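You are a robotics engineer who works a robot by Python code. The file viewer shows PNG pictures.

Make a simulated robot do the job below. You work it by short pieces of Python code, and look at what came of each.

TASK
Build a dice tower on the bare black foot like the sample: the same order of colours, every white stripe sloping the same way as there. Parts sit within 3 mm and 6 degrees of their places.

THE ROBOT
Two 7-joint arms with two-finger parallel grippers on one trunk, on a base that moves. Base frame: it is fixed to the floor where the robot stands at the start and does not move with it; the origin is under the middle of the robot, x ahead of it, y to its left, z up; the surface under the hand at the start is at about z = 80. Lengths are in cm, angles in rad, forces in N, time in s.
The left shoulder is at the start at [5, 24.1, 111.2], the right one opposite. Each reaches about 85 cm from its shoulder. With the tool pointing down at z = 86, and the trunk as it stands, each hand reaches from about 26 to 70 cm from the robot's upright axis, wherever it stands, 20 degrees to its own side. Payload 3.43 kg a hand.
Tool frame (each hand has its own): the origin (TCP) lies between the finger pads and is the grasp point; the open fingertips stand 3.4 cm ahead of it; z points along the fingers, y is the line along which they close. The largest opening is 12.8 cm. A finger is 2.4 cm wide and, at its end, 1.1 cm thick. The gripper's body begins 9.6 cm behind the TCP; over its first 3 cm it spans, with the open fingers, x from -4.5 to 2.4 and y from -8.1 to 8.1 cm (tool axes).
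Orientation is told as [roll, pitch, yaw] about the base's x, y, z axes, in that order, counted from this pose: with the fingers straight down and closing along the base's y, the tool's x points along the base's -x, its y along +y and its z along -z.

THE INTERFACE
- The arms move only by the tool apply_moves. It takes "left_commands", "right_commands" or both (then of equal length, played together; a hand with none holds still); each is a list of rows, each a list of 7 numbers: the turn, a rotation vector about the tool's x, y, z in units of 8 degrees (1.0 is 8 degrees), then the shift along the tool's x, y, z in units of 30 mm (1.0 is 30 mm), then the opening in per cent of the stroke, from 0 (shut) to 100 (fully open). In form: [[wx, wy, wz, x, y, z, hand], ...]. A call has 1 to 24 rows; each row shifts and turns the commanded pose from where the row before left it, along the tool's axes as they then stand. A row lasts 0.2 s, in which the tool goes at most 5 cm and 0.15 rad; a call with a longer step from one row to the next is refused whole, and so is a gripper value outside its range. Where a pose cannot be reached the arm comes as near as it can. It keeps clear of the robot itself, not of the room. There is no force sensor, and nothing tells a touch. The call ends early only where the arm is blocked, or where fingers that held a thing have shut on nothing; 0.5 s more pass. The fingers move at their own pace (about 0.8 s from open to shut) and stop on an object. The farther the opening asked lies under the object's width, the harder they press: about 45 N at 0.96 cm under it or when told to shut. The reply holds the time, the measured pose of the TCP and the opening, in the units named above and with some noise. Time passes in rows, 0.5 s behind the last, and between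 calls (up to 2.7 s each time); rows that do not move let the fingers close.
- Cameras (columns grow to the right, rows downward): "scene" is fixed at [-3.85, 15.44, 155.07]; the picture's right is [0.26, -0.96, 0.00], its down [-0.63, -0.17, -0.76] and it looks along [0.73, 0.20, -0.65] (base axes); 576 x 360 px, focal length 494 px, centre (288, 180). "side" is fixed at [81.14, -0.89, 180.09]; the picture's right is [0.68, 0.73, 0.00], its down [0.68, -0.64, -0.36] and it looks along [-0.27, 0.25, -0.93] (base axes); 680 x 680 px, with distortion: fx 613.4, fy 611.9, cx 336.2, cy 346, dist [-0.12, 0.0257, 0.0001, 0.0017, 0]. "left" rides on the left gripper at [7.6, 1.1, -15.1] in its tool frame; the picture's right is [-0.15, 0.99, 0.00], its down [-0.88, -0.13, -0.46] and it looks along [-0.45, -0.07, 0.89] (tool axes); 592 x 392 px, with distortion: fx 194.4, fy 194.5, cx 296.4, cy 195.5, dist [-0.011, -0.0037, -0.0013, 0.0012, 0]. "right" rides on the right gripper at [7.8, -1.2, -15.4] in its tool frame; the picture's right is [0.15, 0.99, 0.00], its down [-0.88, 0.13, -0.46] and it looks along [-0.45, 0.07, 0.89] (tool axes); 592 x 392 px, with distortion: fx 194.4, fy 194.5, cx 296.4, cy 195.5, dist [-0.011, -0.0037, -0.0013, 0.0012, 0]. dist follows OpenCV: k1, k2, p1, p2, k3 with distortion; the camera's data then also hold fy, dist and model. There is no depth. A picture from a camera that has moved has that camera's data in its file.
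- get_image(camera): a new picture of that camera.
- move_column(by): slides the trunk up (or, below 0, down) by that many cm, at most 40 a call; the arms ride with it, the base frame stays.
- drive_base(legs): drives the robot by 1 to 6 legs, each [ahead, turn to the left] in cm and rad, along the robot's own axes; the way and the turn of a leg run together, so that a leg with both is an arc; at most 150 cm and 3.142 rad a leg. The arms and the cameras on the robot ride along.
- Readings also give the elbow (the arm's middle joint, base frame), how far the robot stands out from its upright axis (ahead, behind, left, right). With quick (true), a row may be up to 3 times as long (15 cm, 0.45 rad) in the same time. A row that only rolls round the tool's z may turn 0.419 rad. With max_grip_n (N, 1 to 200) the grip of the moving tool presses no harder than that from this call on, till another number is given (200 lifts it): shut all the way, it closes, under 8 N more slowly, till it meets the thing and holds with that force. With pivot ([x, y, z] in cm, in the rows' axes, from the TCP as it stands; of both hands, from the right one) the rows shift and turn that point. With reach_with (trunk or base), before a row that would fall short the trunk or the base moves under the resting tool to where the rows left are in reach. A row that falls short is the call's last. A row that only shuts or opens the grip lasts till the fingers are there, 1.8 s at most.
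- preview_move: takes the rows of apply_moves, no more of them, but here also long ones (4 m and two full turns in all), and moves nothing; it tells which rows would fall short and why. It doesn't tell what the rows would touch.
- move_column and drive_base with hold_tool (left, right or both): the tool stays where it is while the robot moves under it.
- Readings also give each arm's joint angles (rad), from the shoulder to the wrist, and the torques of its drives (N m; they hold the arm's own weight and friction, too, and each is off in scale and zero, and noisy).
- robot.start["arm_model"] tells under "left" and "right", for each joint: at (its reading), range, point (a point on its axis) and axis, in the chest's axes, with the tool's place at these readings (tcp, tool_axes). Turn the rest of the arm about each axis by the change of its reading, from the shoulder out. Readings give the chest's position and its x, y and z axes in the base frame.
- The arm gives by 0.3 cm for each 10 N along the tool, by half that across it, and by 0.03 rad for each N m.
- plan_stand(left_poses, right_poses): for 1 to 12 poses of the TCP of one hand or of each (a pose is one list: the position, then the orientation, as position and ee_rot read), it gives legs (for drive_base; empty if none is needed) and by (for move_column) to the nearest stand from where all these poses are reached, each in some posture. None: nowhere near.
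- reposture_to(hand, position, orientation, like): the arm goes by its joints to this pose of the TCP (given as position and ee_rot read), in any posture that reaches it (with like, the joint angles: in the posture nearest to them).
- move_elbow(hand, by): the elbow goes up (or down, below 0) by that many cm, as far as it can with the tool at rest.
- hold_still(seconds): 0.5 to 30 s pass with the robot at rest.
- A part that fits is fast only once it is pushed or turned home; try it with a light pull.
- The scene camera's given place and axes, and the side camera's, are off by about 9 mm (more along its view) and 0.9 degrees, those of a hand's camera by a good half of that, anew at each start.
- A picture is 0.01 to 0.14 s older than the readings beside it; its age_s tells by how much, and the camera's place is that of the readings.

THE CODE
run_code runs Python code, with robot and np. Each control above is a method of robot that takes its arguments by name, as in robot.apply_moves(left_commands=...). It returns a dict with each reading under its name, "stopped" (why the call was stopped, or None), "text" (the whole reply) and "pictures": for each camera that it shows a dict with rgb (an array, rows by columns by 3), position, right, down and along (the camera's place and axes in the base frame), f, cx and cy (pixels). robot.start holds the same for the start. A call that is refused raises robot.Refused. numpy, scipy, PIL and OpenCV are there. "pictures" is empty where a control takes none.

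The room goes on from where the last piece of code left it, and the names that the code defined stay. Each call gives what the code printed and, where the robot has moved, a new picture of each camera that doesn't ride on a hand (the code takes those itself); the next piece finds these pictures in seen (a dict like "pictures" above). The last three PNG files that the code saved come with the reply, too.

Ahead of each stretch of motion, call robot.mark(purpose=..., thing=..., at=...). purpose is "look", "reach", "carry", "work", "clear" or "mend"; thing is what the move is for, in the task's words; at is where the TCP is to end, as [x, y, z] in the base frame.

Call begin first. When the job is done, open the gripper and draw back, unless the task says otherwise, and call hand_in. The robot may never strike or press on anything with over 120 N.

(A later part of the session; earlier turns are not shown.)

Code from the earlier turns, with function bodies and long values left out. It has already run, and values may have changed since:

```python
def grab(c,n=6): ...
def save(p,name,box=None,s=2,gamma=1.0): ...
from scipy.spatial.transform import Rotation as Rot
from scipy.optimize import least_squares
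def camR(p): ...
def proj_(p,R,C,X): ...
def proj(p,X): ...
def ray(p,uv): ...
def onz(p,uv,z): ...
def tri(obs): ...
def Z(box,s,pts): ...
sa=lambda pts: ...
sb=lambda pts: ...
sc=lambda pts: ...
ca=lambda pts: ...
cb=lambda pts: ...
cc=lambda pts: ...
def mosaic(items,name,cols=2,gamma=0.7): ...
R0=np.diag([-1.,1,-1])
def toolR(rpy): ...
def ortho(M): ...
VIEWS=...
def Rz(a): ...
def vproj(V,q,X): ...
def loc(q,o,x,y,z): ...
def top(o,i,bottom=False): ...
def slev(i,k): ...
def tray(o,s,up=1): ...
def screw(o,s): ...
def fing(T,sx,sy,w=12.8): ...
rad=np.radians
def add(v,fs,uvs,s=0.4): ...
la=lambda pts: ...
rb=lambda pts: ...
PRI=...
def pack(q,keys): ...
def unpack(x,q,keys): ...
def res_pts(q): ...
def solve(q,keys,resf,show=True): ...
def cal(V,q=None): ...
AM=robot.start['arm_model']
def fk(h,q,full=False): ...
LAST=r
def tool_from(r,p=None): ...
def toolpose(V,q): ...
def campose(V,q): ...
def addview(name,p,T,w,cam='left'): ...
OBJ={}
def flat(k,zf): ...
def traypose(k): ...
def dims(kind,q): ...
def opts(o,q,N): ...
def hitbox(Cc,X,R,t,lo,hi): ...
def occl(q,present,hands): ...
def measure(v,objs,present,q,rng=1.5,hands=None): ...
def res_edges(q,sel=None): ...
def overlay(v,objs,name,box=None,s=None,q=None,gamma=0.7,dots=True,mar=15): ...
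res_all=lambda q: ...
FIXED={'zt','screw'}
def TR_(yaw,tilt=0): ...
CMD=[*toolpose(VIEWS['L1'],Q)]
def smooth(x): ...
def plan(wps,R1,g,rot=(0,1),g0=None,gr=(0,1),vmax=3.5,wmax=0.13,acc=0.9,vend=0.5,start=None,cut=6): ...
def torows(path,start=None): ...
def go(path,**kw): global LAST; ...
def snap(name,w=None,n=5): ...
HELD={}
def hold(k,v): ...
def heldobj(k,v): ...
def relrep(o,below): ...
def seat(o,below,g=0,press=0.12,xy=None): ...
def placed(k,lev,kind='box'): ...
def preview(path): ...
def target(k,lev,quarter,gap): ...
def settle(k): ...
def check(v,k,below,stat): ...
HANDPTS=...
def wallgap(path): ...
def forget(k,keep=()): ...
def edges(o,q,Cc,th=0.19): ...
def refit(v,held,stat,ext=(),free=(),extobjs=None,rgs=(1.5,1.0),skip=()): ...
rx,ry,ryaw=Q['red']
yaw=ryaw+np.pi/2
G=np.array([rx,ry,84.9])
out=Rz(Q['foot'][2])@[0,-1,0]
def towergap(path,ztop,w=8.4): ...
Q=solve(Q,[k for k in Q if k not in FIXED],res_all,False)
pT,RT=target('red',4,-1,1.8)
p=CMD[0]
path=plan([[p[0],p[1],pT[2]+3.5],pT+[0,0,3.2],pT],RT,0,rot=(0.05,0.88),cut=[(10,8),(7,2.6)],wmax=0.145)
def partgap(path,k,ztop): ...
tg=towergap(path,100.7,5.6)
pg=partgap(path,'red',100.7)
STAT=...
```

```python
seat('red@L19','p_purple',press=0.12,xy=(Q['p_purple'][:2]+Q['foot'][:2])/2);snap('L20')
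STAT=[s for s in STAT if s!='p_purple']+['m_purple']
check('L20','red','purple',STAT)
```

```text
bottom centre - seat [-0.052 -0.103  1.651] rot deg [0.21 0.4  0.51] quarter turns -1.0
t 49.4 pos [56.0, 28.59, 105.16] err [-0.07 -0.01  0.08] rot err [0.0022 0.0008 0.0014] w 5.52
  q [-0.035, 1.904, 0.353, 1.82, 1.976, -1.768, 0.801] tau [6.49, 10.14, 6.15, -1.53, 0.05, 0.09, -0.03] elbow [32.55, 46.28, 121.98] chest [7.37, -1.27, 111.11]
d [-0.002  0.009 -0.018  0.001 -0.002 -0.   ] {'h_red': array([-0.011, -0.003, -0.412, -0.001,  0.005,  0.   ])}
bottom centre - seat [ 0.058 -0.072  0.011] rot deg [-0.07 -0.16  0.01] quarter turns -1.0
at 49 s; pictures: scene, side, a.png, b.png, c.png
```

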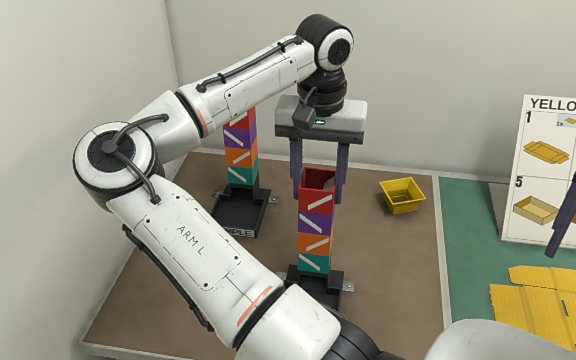

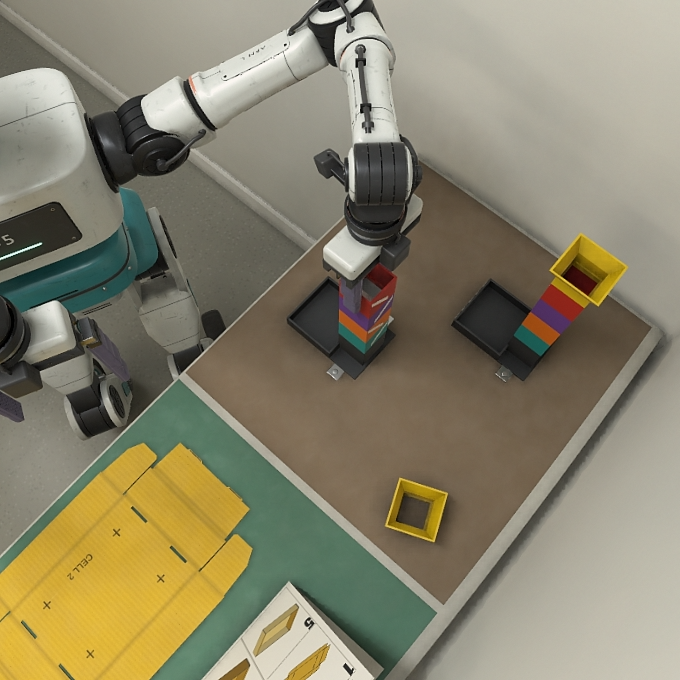

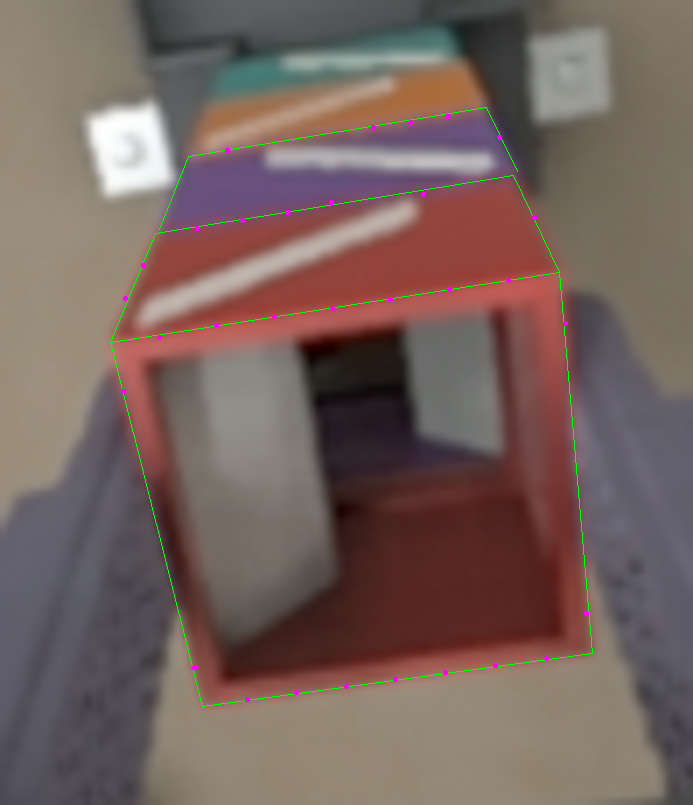

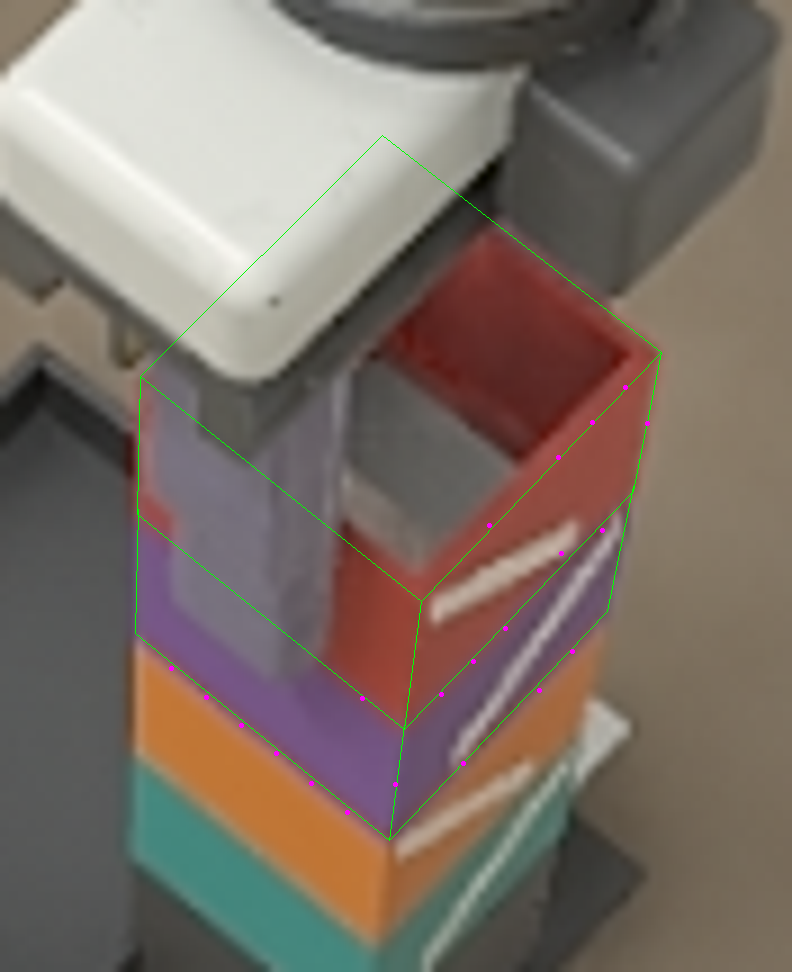

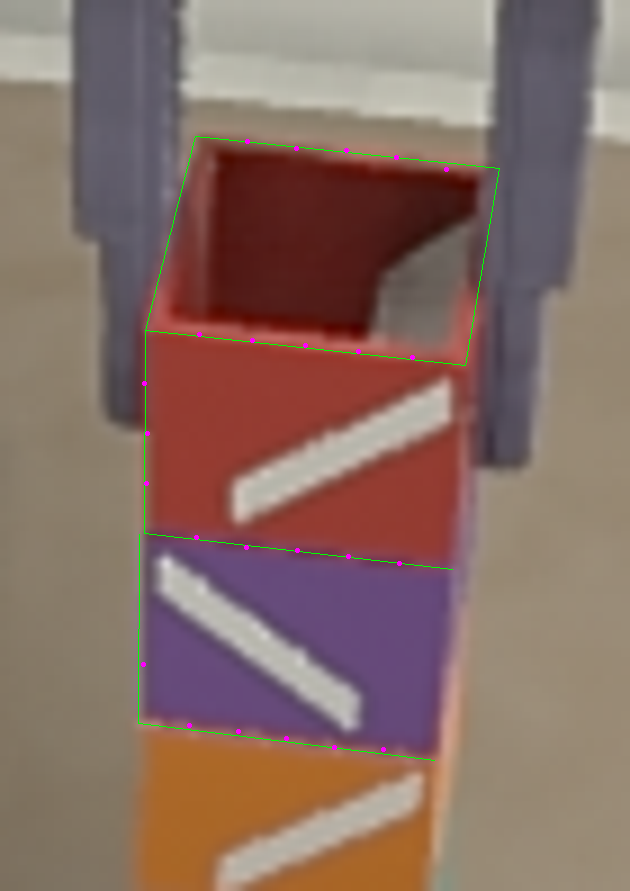

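```python
yx,yy,yyaw=Q['yellow'];dv=np.array([np.cos(yyaw),np.sin(yyaw),0]);p=CMD[0]
for tl in(15,25):
    G=np.array([yx,yy,84.3])
    preview(plan([p+[3,0,8],G-2*dv+[-3,0,24],G],TR_(yyaw,rad(tl)),85,rot=(0.15,0.7)))
LO,HI=np.array(AM['left']['range']).T
def ik(q,pt,Rt,cp,hd):
    Rc=Rz(hd);pt=Rc.T@(pt-cp);Rt=Rc.T@Rt;q0=np.clip(q,LO+1e-4,HI-1e-4)
    def F(x):
        a,R=fk('left',x);return np.r_[a-pt,30*Rot.from_matrix(R@Rt.T).as_rotvec(),0.3*(x-q0)]
    s=least_squares(F,q0,bounds=(LO,HI));return s.x,np.linalg.norm(s.fun[:6])
def armgap(q,cp,hd,ztop):
    J=fk('left',q,True)[2]@Rz(hd).T+cp
    X=np.concatenate([np.linspace(J[i],J[i+1],10) for i in range(1,6)]);Y=(X-[*Q['foot'][:2],0])@Rz(Q['foot'][2])
    return np.linalg.norm(np.maximum(np.c_[abs(Y[:,:2])-2.8,Y[:,2]-ztop],0),axis=1).min(),J[3]
cp=np.array(LAST['chest position']);qn=np.array(LAST['left_joint angles'])
for th,tl in[(-.25,12),(-.3,10),(-.35,10),(-.35,6),(-.42,5)]:
    hd=-.351+th;p1=cp+Rz(th)@(p+[0,0,7]-cp);R1=Rz(th)@CMD[1];G=np.array([yx,yy,84.3])
    path=plan([G-2*dv+[0,0,16],G],TR_(yyaw,rad(tl)),85,rot=(0,0.7),start=(p1,R1))
    q=qn;gs=[]
    for pt,Rt,_ in [(p1,R1,0)]+path:
        q,e=ik(q,pt,Rt,cp,hd);gs.append(armgap(q,cp,hd,105.5)[0])
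    print(th,tl,'err',round(e,2),'q',q.round(2),'axis gap',round(min(gs),1),'elbow',armgap(q,cp,hd,105.5)[1].round(1))
```

```text
20 rows: left hand would fall short: row 16, 17, 18, 19 (row 16: joint 1, 2 at its end (1 is at the shoulder); short by 1.8 cm and 0.0 rad; another posture of the arm reaches the last pose; with reach_with the robot looks for a place from which the rows are in reach)
20 rows: left hand would fall short: row 18, 19, 20 (row 18: joint 1, 2 at its end (1 is at the shoulder); short by 1.9 cm and 0.0 rad; another posture of the arm reaches the last pose; with reach_with the robot looks for a place from which the rows are in reach)
-0.25 12 err 0.0 q [-1.05  2.25  0.43  1.16  2.   -1.01  1.13] axis gap 12.2 elbow [ 53.6  24.9 119.6]
-0.3 10 err 0.0 q [-1.    2.16  0.41  1.17  2.   -1.04  1.1 ] axis gap 12.0 elbow [ 54.1  25.2 119.3]
-0.35 10 err 0.0 q [-0.91  2.07  0.36  1.22  1.93 -1.06  1.13] axis gap 11.7 elbow [ 54.3  25.9 119.1]
-0.35 6 err 0.0 q [-0.97  2.08  0.39  1.13  2.04 -1.11  1.03] axis gap 11.7 elbow [ 54.7  25.2 118.6]
-0.42 5 err 0.0 q [-0.83  1.95  0.32  1.17  1.96 -1.15  1.03] axis gap 11.0 elbow [ 55.   25.9 117.9]
at 49 s; pictures: scene, side
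```

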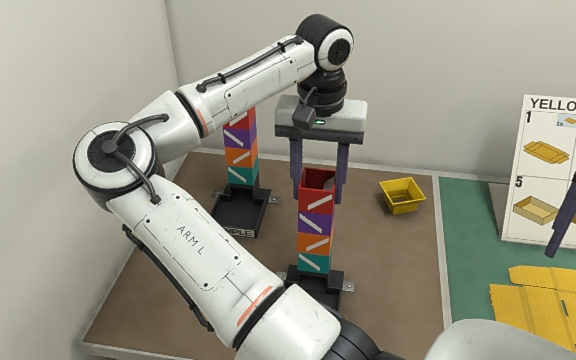

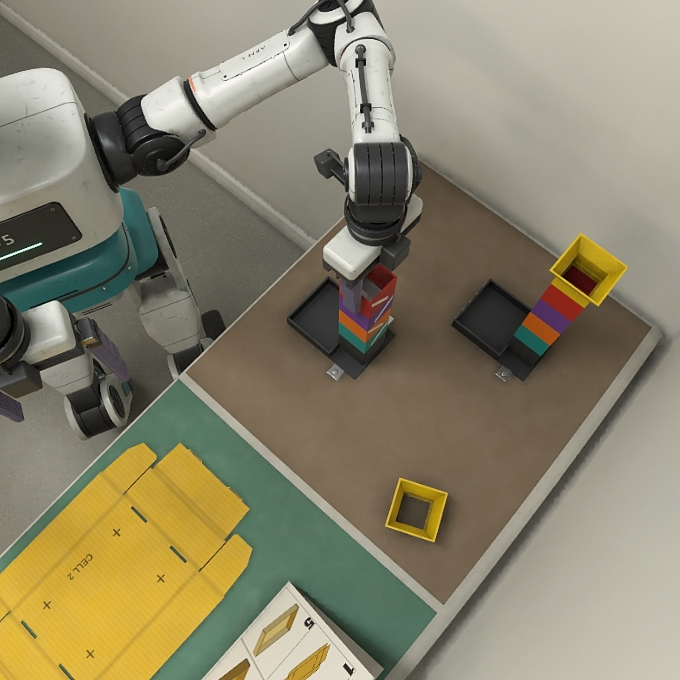

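```python
p=CMD[0];fw=Rz(Q['foot'][2])@[1,0,0];up=p+2*fw+[0,0,7]
path=[(CMD[0],CMD[1],85)]+plan([up],TR_(Q['foot'][2],rad(12)),85,rot=(0.1,1),vend=1.0)
tg=towergap(path,105.5,10.8);print(tg)
if preview(path) and tg.min()>2:
    robot.mark(purpose="clear",thing="red storey",at=list(map(float,up)))
    ok=go(path);snap('L21')
    if ok and LAST['left_position'][2]>111.3:
        robot.mark(purpose="reach",thing="yellow funnel",at=[yx,yy,84.3])
        LAST=robot.drive_base(legs=[[0,-0.29]]);print(LAST['text'])
        snap('L22')
        placed('red',4);STAT=STAT+['p_red']
        refit('L21',None,STAT,('side','scene'),['p_red','p_purple','p_orange','p_teal'],['p_red','m_purple','m_orange','m_teal'])
        refit('L22',None,STAT,(),[],rgs=(2.5,1.2))
        overlay('L22',['yellow','p_red','m_purple','m_orange','m_teal','tray'],'a.png',(150,0,592,270),3.3)
```

```text
[2.5 2.5 2.5 2.6 3.2 3.9]
6 rows: every row is in reach
t 51.7 pos [57.95, 28.82, 112.1] err [-0.11  0.02  0.02] rot err [ 0.0022 -0.0024  0.0029] w 10.9
  q [0.052, 1.981, 0.421, 1.782, 1.941, -1.763, 0.792] tau [5.27, 10.75, 6.07, -2.45, 0.0, 0.29, -0.08] elbow [31.09, 45.92, 124.07] chest [7.37, -1.27, 111.11]
time: 53.3
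left_position: [64.53, 13.04, 112.17]
left_ee_rot: [0.003, -0.21, -0.188]
left_gripper_width: 10.9
left_joint angles: [0.049, 1.983, 0.422, 1.778, 1.943, -1.763, 0.789]
left_joint torques: [5.95, 9.81, 5.54, -2.1, -0.11, 0.1, -0.06]
left_elbow: [43.45, 36.98, 124.22]
right_position: [39.26, -20.36, 112.2]
right_ee_rot: [0.0, 0.0, -0.64]
right_gripper_width: 12.81
right_joint angles: [1.918, 0.024, -1.168, 1.408, -1.262, 2.011, -1.616]
right_joint torques: [12.48, 1.51, 5.68, -0.95, 0.1, -0.37, 0.11]
right_elbow: [20.78, -39.92, 122.4]
trunk travel left (down, up): [-28.3, 11.8]
robot x, y, heading: [7.6, -1.67, -0.643]
stands out: [41.7, 28.0, 59.0, 30.0]
chest position: [7.37, -1.29, 111.11]
chest axes: [[0.802, -0.5973, -0.0001], [0.5973, 0.802, 0.0002], [-0.0001, -0.0002, 1.0]]
d [-0.07   0.006  0.014  0.001 -0.001  0.   ] {'p_red': array([56.052, 28.536,  0.095, -0.021, -0.002,  0.003]), 'p_purple': array([56.043, 28.563,  0.088,  0.001,  0.   ,  0.   ]), 'p_orange': array([55.973, 28.572,  0.096, -0.003,  0.   ,  0.   ]), 'p_teal': array([56.014, 28.55 ,  0.101, -0.001, -0.   ,  0.   ])}
d [-0.1    0.016  0.071  0.001 -0.     0.002] {}
at 53 s; pictures: scene, side, a.png
```

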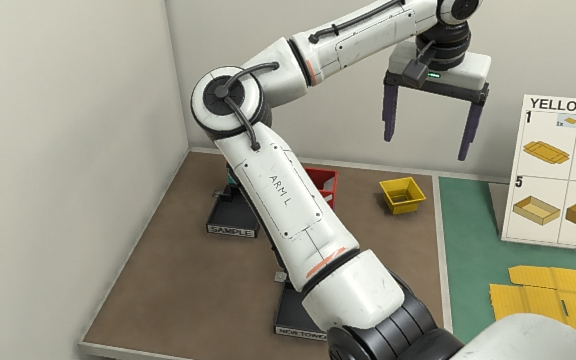

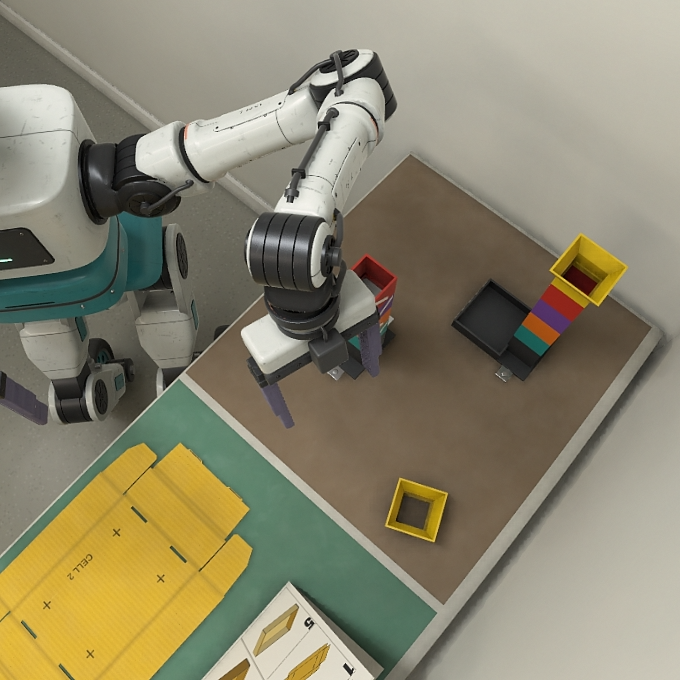

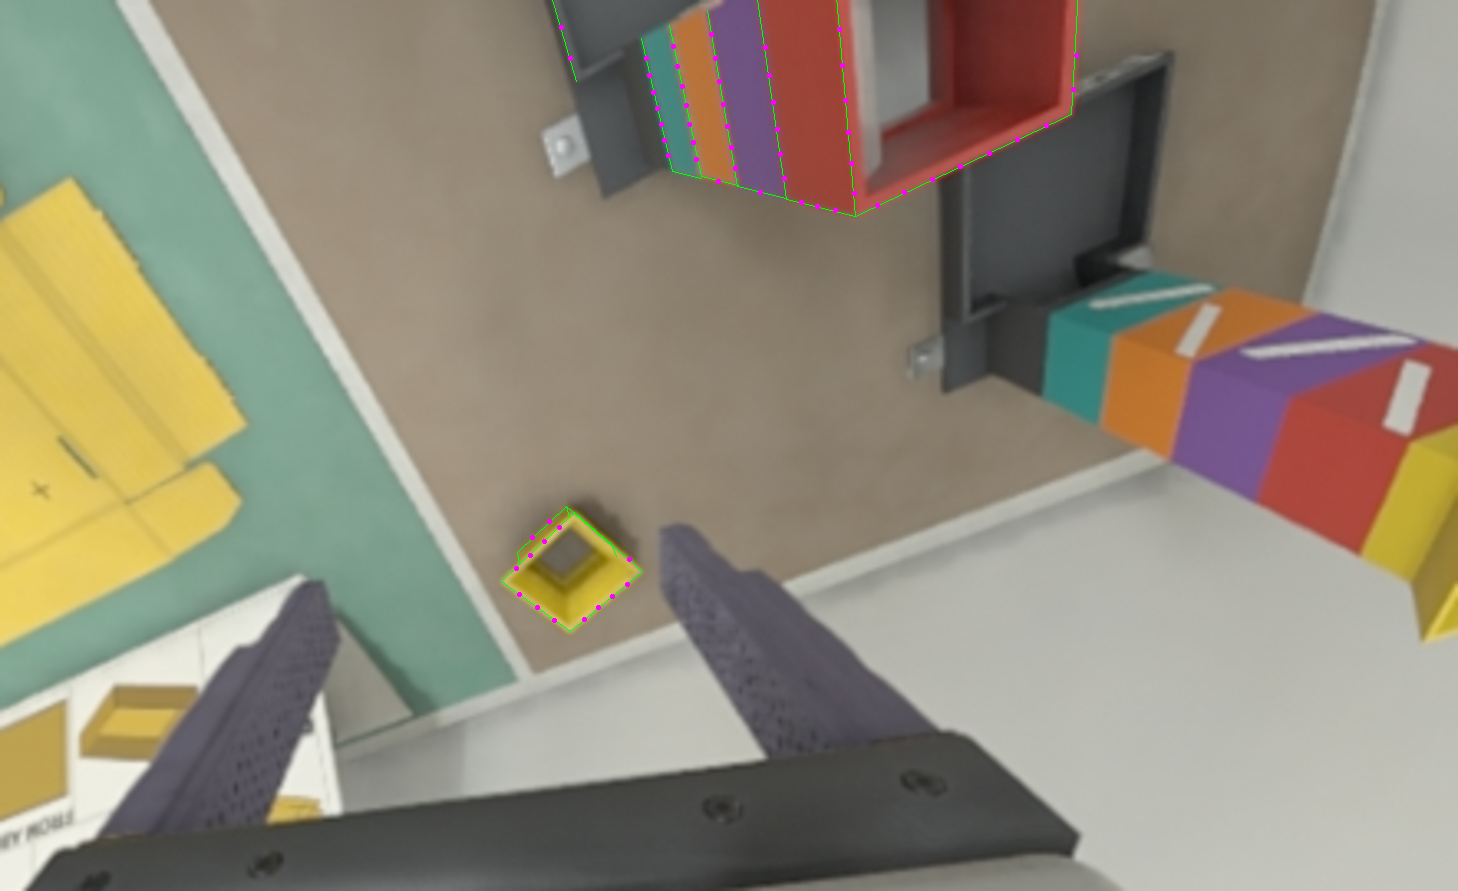

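```python
CMD[:]=toolpose(VIEWS['L22'],Q)
G=np.array([yx,yy,84.8])-0.05*dv
path=plan([G-2.5*dv+[0,0,14],G],TR_(yyaw,rad(12)),85,rot=(0,0.7),cut=[(14,8)])
cp=np.array(LAST['chest position']);hd=np.arctan2(-0.5973,0.802)
i=[k for k,x in enumerate(path) if x[0][2]<93][0]
print(towergap(path,105.5,10.9),path[i][0])
if preview(path):
    robot.mark(purpose="reach",thing="yellow funnel",at=list(map(float,G)))
    go(path[:i+1])
    q=np.array(LAST['left_joint angles']);g1=armgap(q,cp,hd,105.5);q2,e=ik(q,G,path[-1][1],cp,hd);g2=armgap(q2,cp,hd,105.5);print(g1,g2)
    if g2[0]>10.5:
        go(path[i+1:]);snap('L23');print(armgap(np.array(LAST['left_joint angles']),cp,hd,105.5))
        refit('L23',None,STAT,(),[])
        pt,Rt=toolpose(VIEWS['L23'],Q);print('yellow in tool',Rt.T@(OBJ['yellow'][1](Q)[1]-pt))
        overlay('L23',['yellow'],'a.png',(100,0,500,270),3.5)
```

```text
[ 9.3  9.9 10.8 11.9 12.5 12.6 13.2 14.3 15.  15.1 15.3 15.5 15.6 15.7] [81.51029174 14.41271886 90.69143559]
14 rows: every row is in reach
t 55.8 pos [81.56, 14.2, 90.56] err [ 0.05 -0.21 -0.13] rot err [-0.0021  0.0039 -0.0007] w 10.9
  q [-0.826, 2.166, 0.405, 1.257, 1.929, -1.162, 1.166] tau [11.18, 7.49, 5.44, -2.33, -0.02, 0.23, -0.04] elbow [52.36, 26.66, 122.07] chest [7.37, -1.27, 111.11]
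(np.float64(14.980835852655254), array([ 52.4885087 ,  26.63702944, 121.9815601 ])) (np.float64(12.127495972860364), array([ 53.73736489,  25.60621411, 119.63810616]))
t 56.9 pos [82.47, 14.7, 84.75] err [ 0.04 -0.22 -0.05] rot err [-0.0012  0.0021 -0.0007] w 10.9
  q [-0.993, 2.171, 0.428, 1.199, 1.943, -1.037, 1.148] tau [11.77, 5.87, 4.64, -2.41, -0.11, 0.23, 0.0] elbow [53.93, 25.54, 119.7] chest [7.37, -1.27, 111.11]
(np.float64(12.069334435317323), array([ 53.80752965,  25.51230118, 119.52263386]))
d [ 0.074  0.011 -0.02   0.001 -0.001 -0.002] {}
yellow in tool [-0.02500045  0.2226908   0.144564  ]
at 57 s; pictures: scene, side, a.png
```

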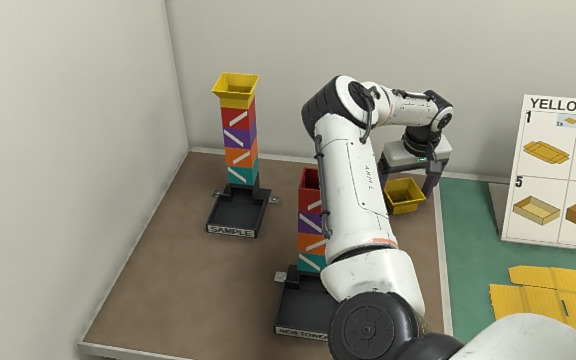

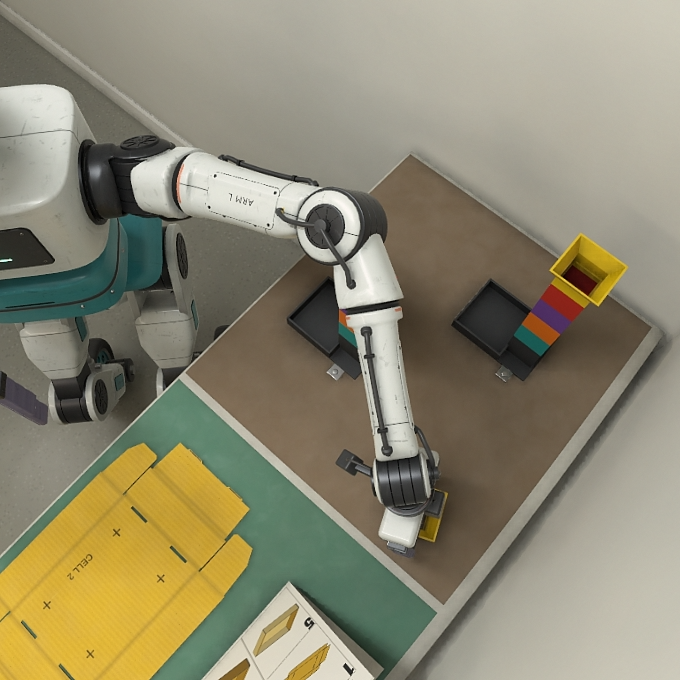

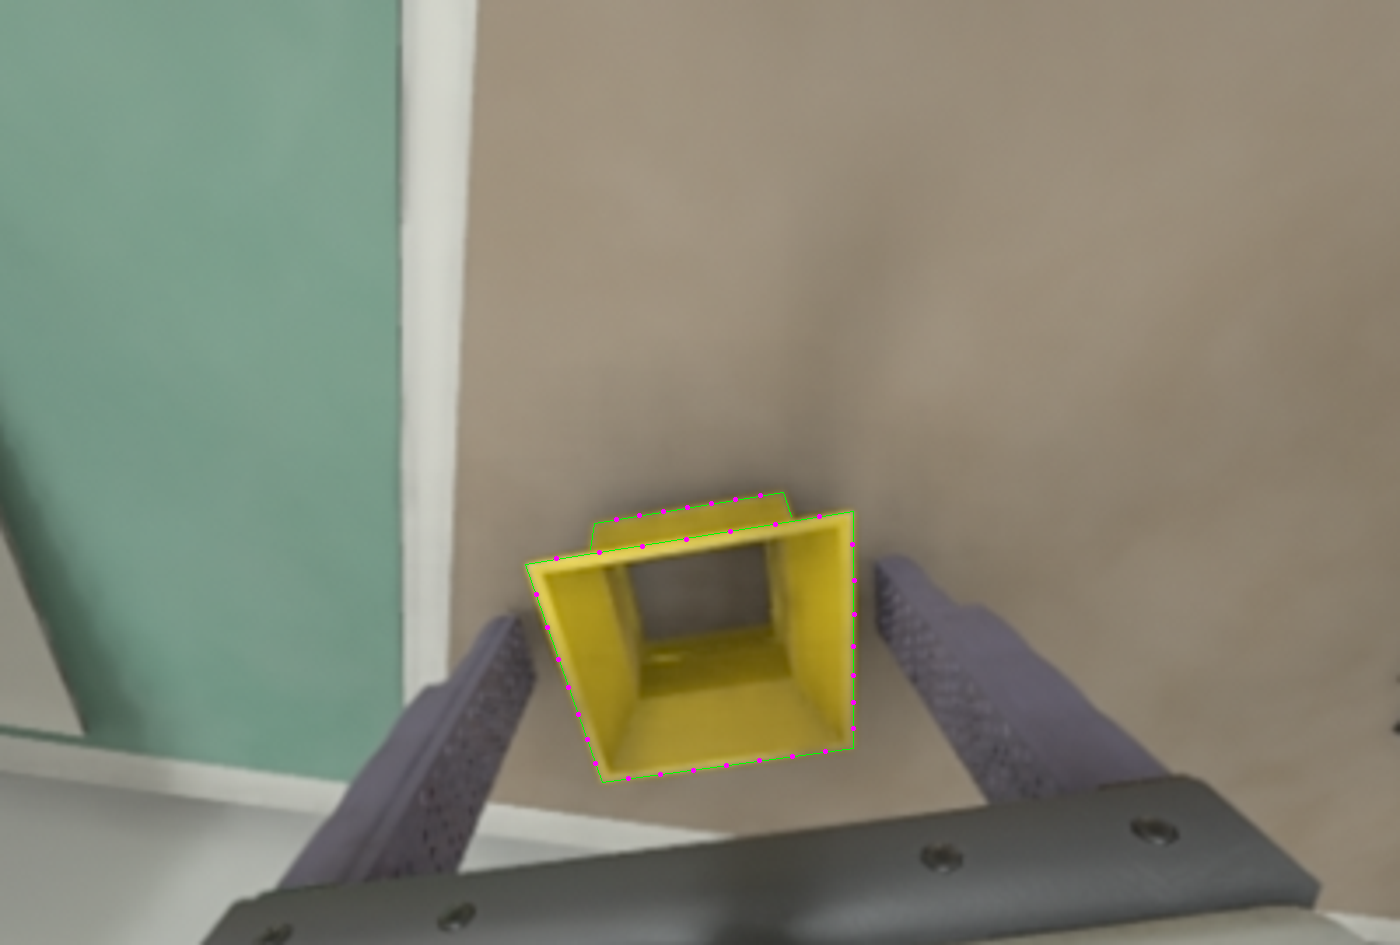

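```python
settle('red')
hold('yellow','L23');PRI['h_yellow']=(PRI['h_yellow'][0],np.array([.1,.06,.1,.015,.015,.004]))
pT,RT=target('yellow',5,0,1.8);print(pT,Rot.from_matrix(RT@R0).as_euler('xyz'))
p=CMD[0]
path=plan([[p[0]-5,p[1]+1,pT[2]+2.5],pT+[0,0,3.2],pT],RT,0,rot=(0.15,0.85),cut=[(16,13),(7,2.6)],wmax=0.145)
tg=towergap(path,105.5,7.8);pg=partgap(path,'yellow',105.5);print(tg,pg)
q=np.array(LAST['left_joint angles']);gs=[]
for pt,Rt,_ in path:
    q,e=ik(q,pt,Rt,cp,hd);gs.append(armgap(q,cp,hd,105.5)[0])
print(np.round(gs,1),q.round(2),armgap(q,cp,hd,105.5)[1])
if preview(path) and tg.min()>2 and pg[:-3].min()>2.2:
    go([(CMD[0],CMD[1],0)],max_grip_n=20);snap('L24')
    if 7.3<LAST['left_gripper_width']<8.1:
        robot.mark(purpose="carry",thing="yellow funnel",at=list(map(float,pT-[0,0,1.8])))
        go(path);snap('L25')
        STAT=[s for s in STAT if s!='yellow']
        refit('L25','yellow',STAT,('side','scene'),['h_yellow'],['p_red'])
        o='yellow@L25';relrep(o,'p_red')
        overlay('L25',[o,'p_red'],'a.png',s=7);overlay('L25side',[o,'p_red'],'b.png',s=8);overlay('L25scene',[o,'p_red'],'c.png',s=10)
```

```text
[ 55.95444264  28.52041831 111.50683603] [-0.         -0.20643446  0.09954437]
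[15.5 15.2 14.8 14.6 14.5 14.4 14.8 15.6 15.1 13.3 11.2  9.2  7.4  6.   5.4  5.1  4.4  3.4  2.7] [20.3 20.  19.6 19.  18.4 17.8 16.8 15.4 13.5 11.1  8.6  6.1  4.5  4.2  4.2  3.9  3.1  2.   1.2]
[12.5 13.3 14.5 16.1 17.8 18.7 19.6 20.4 21.1 21.5 21.5 20.9 19.9 21.7 23.3 24.5 25.5 24.5 23.7] [ 1.14  2.11 -0.5   1.98  1.94 -1.95  0.79] [ 31.49735194  44.57508012 118.96510149]
19 rows: every row is in reach
t 59.2 pos [82.47, 14.7, 84.76] err [ 0.04 -0.22 -0.04] rot err [-0.0012  0.0021 -0.0007] w 7.67
  q [-0.993, 2.171, 0.428, 1.199, 1.943, -1.037, 1.15] tau [11.19, 6.54, 4.81, -2.73, -0.05, 0.13, -0.04] elbow [53.93, 25.54, 119.7] chest [7.37, -1.27, 111.11]
t 63.3 pos [56.01, 28.68, 111.59] err [0.06 0.16 0.08] rot err [-0.003   0.0001 -0.0022] w 7.67
  q [0.983, 2.279, -0.506, 1.969, 2.039, -1.765, 0.702] tau [-0.91, 5.39, 5.77, -2.67, -0.08, 0.31, 0.01] elbow [27.81, 43.59, 123.46] chest [7.38, -1.26, 111.03]
d [ 0.022 -0.004  0.121  0.001 -0.001 -0.001] {'h_yellow': array([0.002, 0.001, 0.137, 0.001, 0.008, 0.002])}
bottom centre - seat [-0.056  0.032  1.943] rot deg [-0.22  0.47 -0.04] quarter turns -0.0
at 63 s; pictures: scene, side, a.png, b.png, c.png
```

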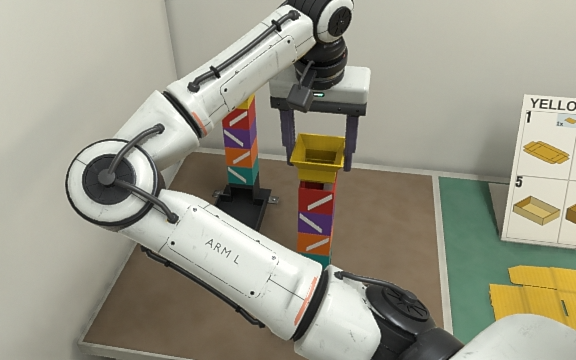

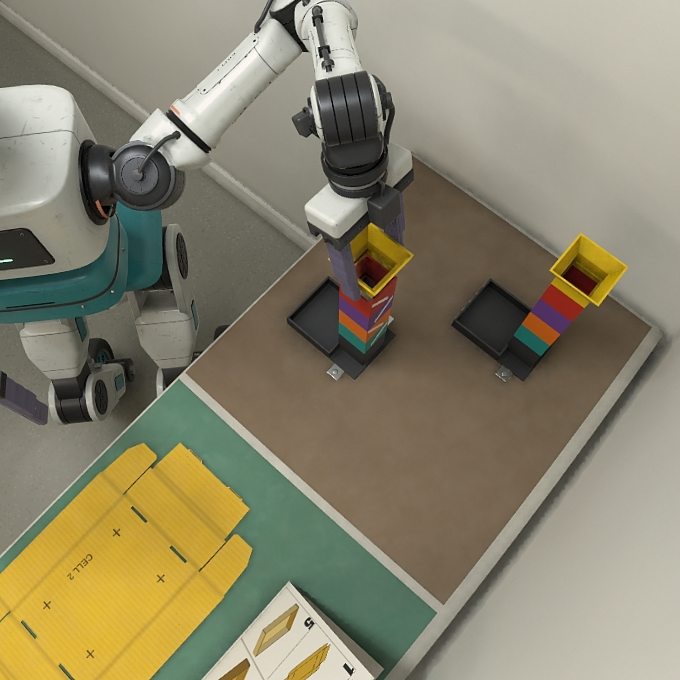

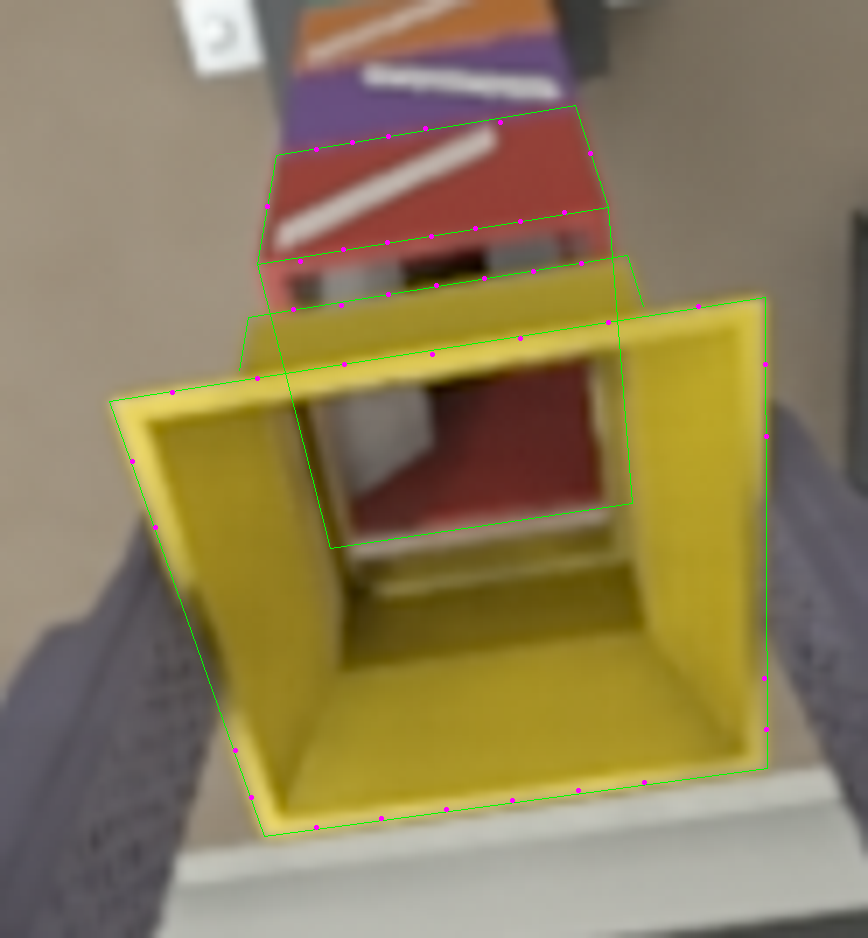

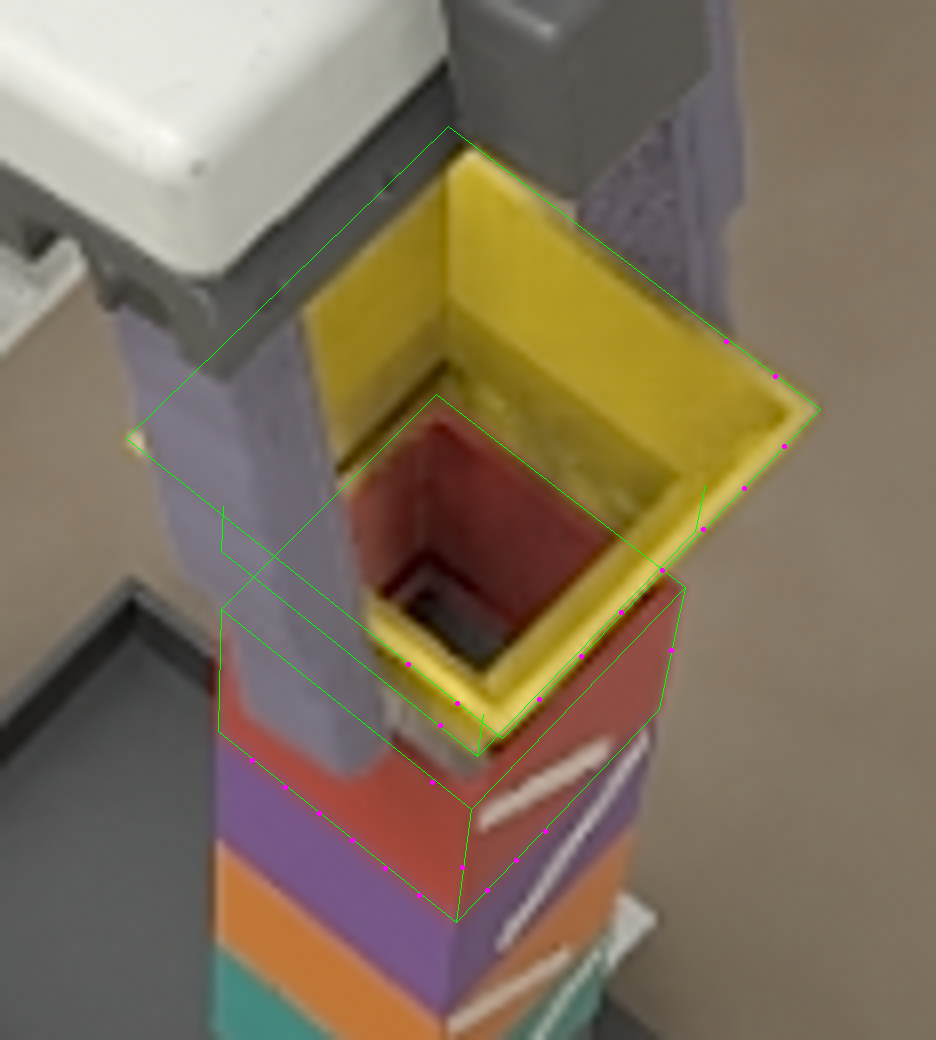

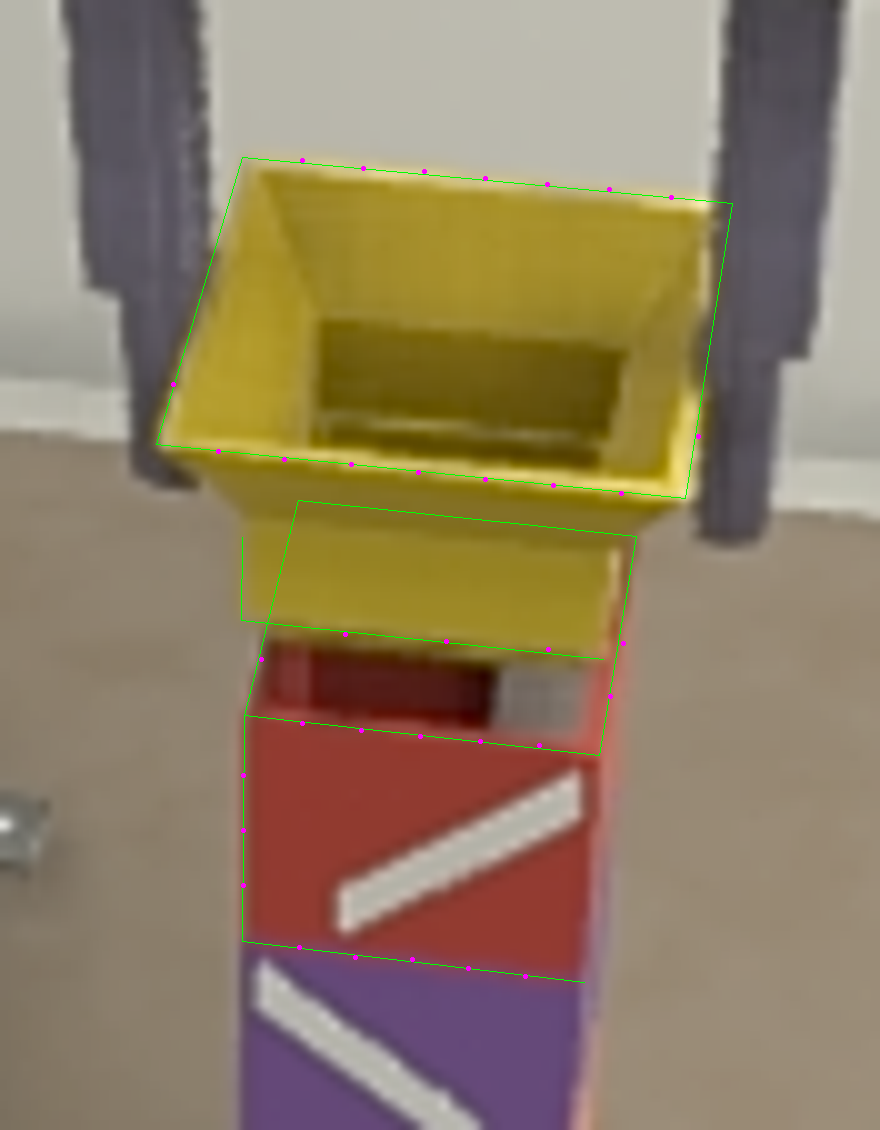

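```python
seat('yellow@L25','p_red',press=0.1,xy=(Q['p_red'][:2]+Q['foot'][:2])/2);snap('L26')
STAT=[s for s in STAT if s!='p_red']+['m_red']
check('L26','yellow','red',STAT)
```

```text
bottom centre - seat [-0.056  0.032  1.943] rot deg [-0.22  0.47 -0.04] quarter turns -0.0
t 64.5 pos [56.08, 28.52, 109.59] err [0.12 0.05 0.13] rot err [-0.005   0.0005 -0.0047] w 7.67
  q [1.026, 2.285, -0.581, 2.025, 2.007, -1.714, 0.712] tau [-1.02, 5.51, 4.19, -1.76, 0.02, 0.15, -0.05] elbow [27.58, 44.05, 122.7] chest [7.36, -1.28, 111.03]
d [-0.103  0.056  0.039  0.001 -0.001  0.   ] {'h_yellow': array([-0.005, -0.002,  0.122,  0.002,  0.005,  0.003])}
bottom centre - seat [ 0.038  0.01  -0.025] rot deg [-0.13 -0.23 -0.14] quarter turns -0.0
at 65 s; pictures: scene, side, a.png, b.png, c.png
```

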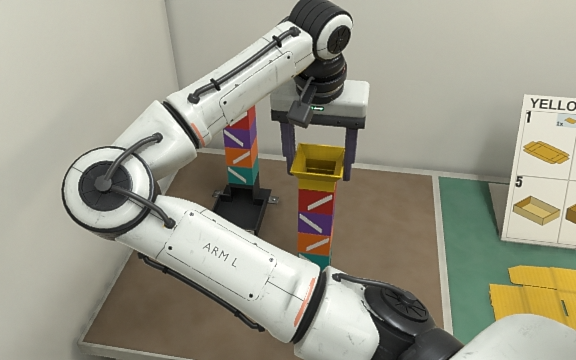

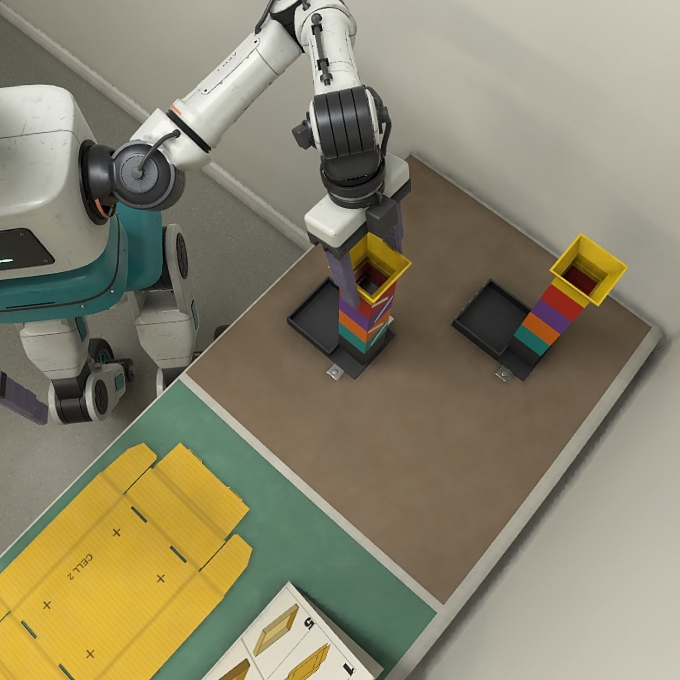

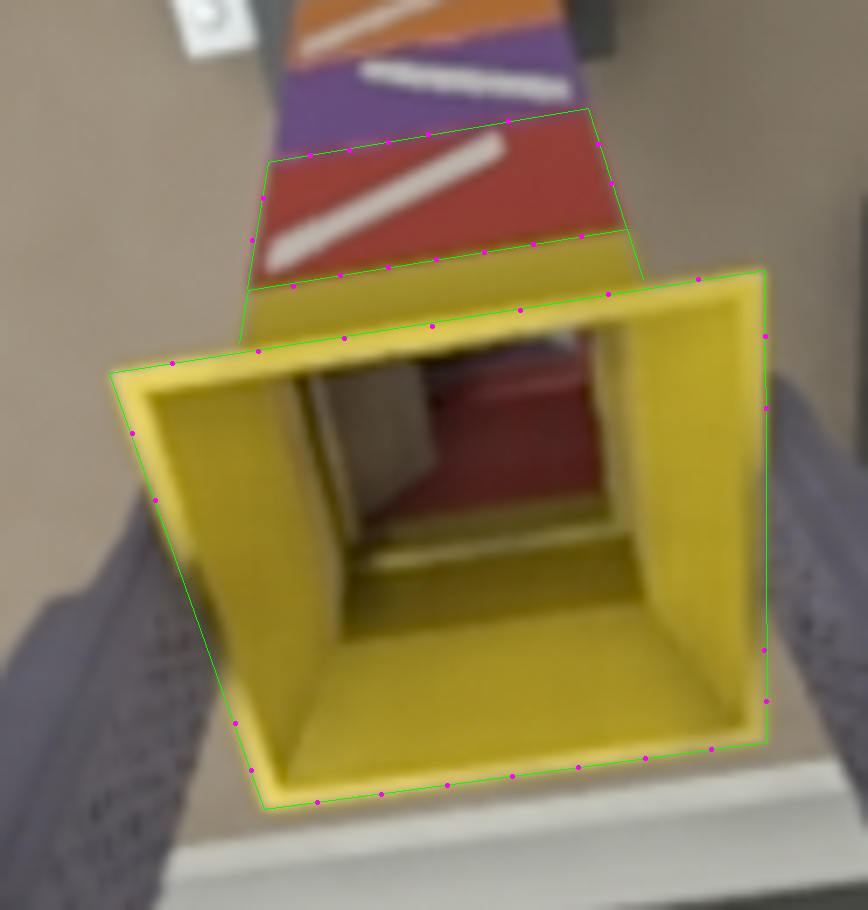

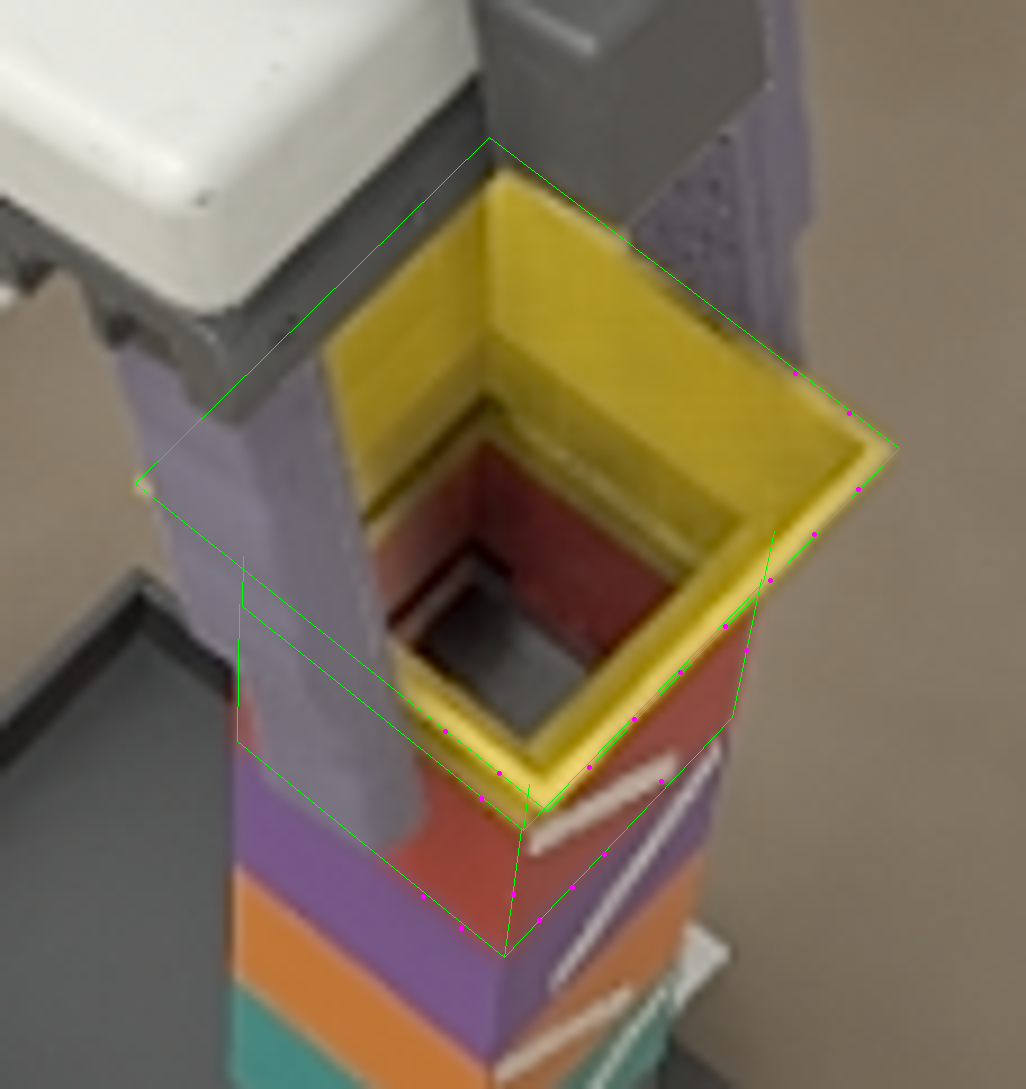

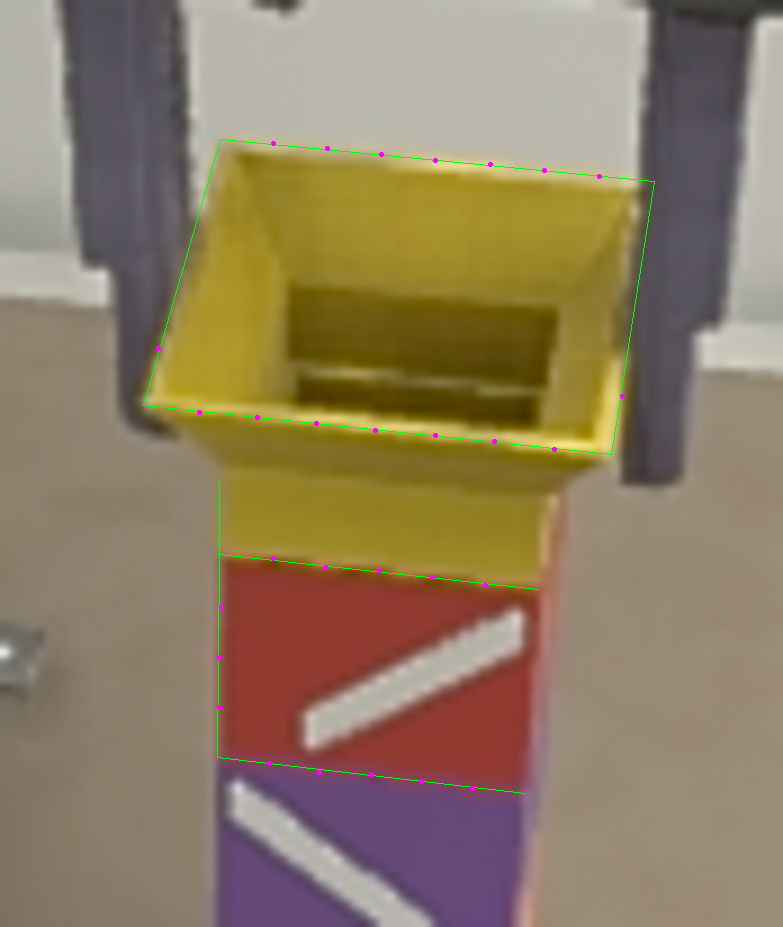

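```python
p=CMD[0];end=p-6*fw+[0,0,13]
path=[(CMD[0],CMD[1],100)]+plan([end],TR_(Q['foot'][2],rad(25)),100,rot=(0.1,1),vend=0.8)
if preview(path):
    robot.mark(purpose="clear",thing="yellow funnel",at=list(map(float,end)))
    go(path);snap('L27',n=8)
    placed('yellow',5,'fun');STAT=STAT+['p_yellow']
    TW=['p_yellow','m_red','m_purple','m_orange','m_teal']
    refit('L27',None,STAT,('side','scene'),['p_yellow','p_red','p_purple','p_orange','p_teal'],TW)
    for k in['teal','orange','purple','red','yellow']:
        a=Q['p_'+k];print(k,'off mm',((a[:2]-Q['foot'][:2])*10).round(1),'z mm',round(a[3]*10,1),'yaw deg',round(np.degrees(a[2]-Q['foot'][2]),2))
    overlay('L27side',TW+['s1','s2','s3','s4','s5','tray'],'a.png',dots=False)
    save(VIEWS['L27scene']['p'],'b.png',(190,60,380,300),5,0.8);save(VIEWS['L27']['p'],'c.png',(170,0,500,260),4,0.8)
```

```text
9 rows: every row is in reach
t 67.6 pos [50.08, 27.87, 122.45] err [ 0.09 -0.   -0.01] rot err [ 0.0009  0.0004 -0.0041] w 12.74
  q [1.016, 2.454, -0.178, 1.946, 2.171, -1.873, 0.71] tau [-2.98, 4.73, 3.96, -3.36, -0.06, 0.32, -0.08] elbow [22.11, 42.69, 125.46] chest [7.37, -1.27, 111.03]
d [-0.092 -0.004 -0.098  0.001 -0.003 -0.   ] {'p_yellow': array([56.084, 28.53 ,  0.095, -0.074, -0.003,  0.001]), 'p_red': array([56.054, 28.502,  0.096,  0.001,  0.   ,  0.   ]), 'p_purple': array([56.065, 28.556,  0.094,  0.001,  0.   , -0.   ]), 'p_orange': array([55.972, 28.573,  0.098, -0.003,  0.   ,  0.   ]), 'p_teal': array([56.029, 28.54 ,  0.106,  0.002, -0.   ,  0.   ])}
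teal off mm [0.2 0.1] z mm 0.0 yaw deg 0.36
orange off mm [-0.4  0.5] z mm -0.0 yaw deg -0.06
purple off mm [0.6 0.3] z mm 0.0 yaw deg -0.33
red off mm [ 0.5 -0.2] z mm 0.0 yaw deg -0.22
yellow off mm [0.8 0. ] z mm -0.7 yaw deg -0.25
at 68 s; pictures: scene, side, a.png, b.png, c.png
```

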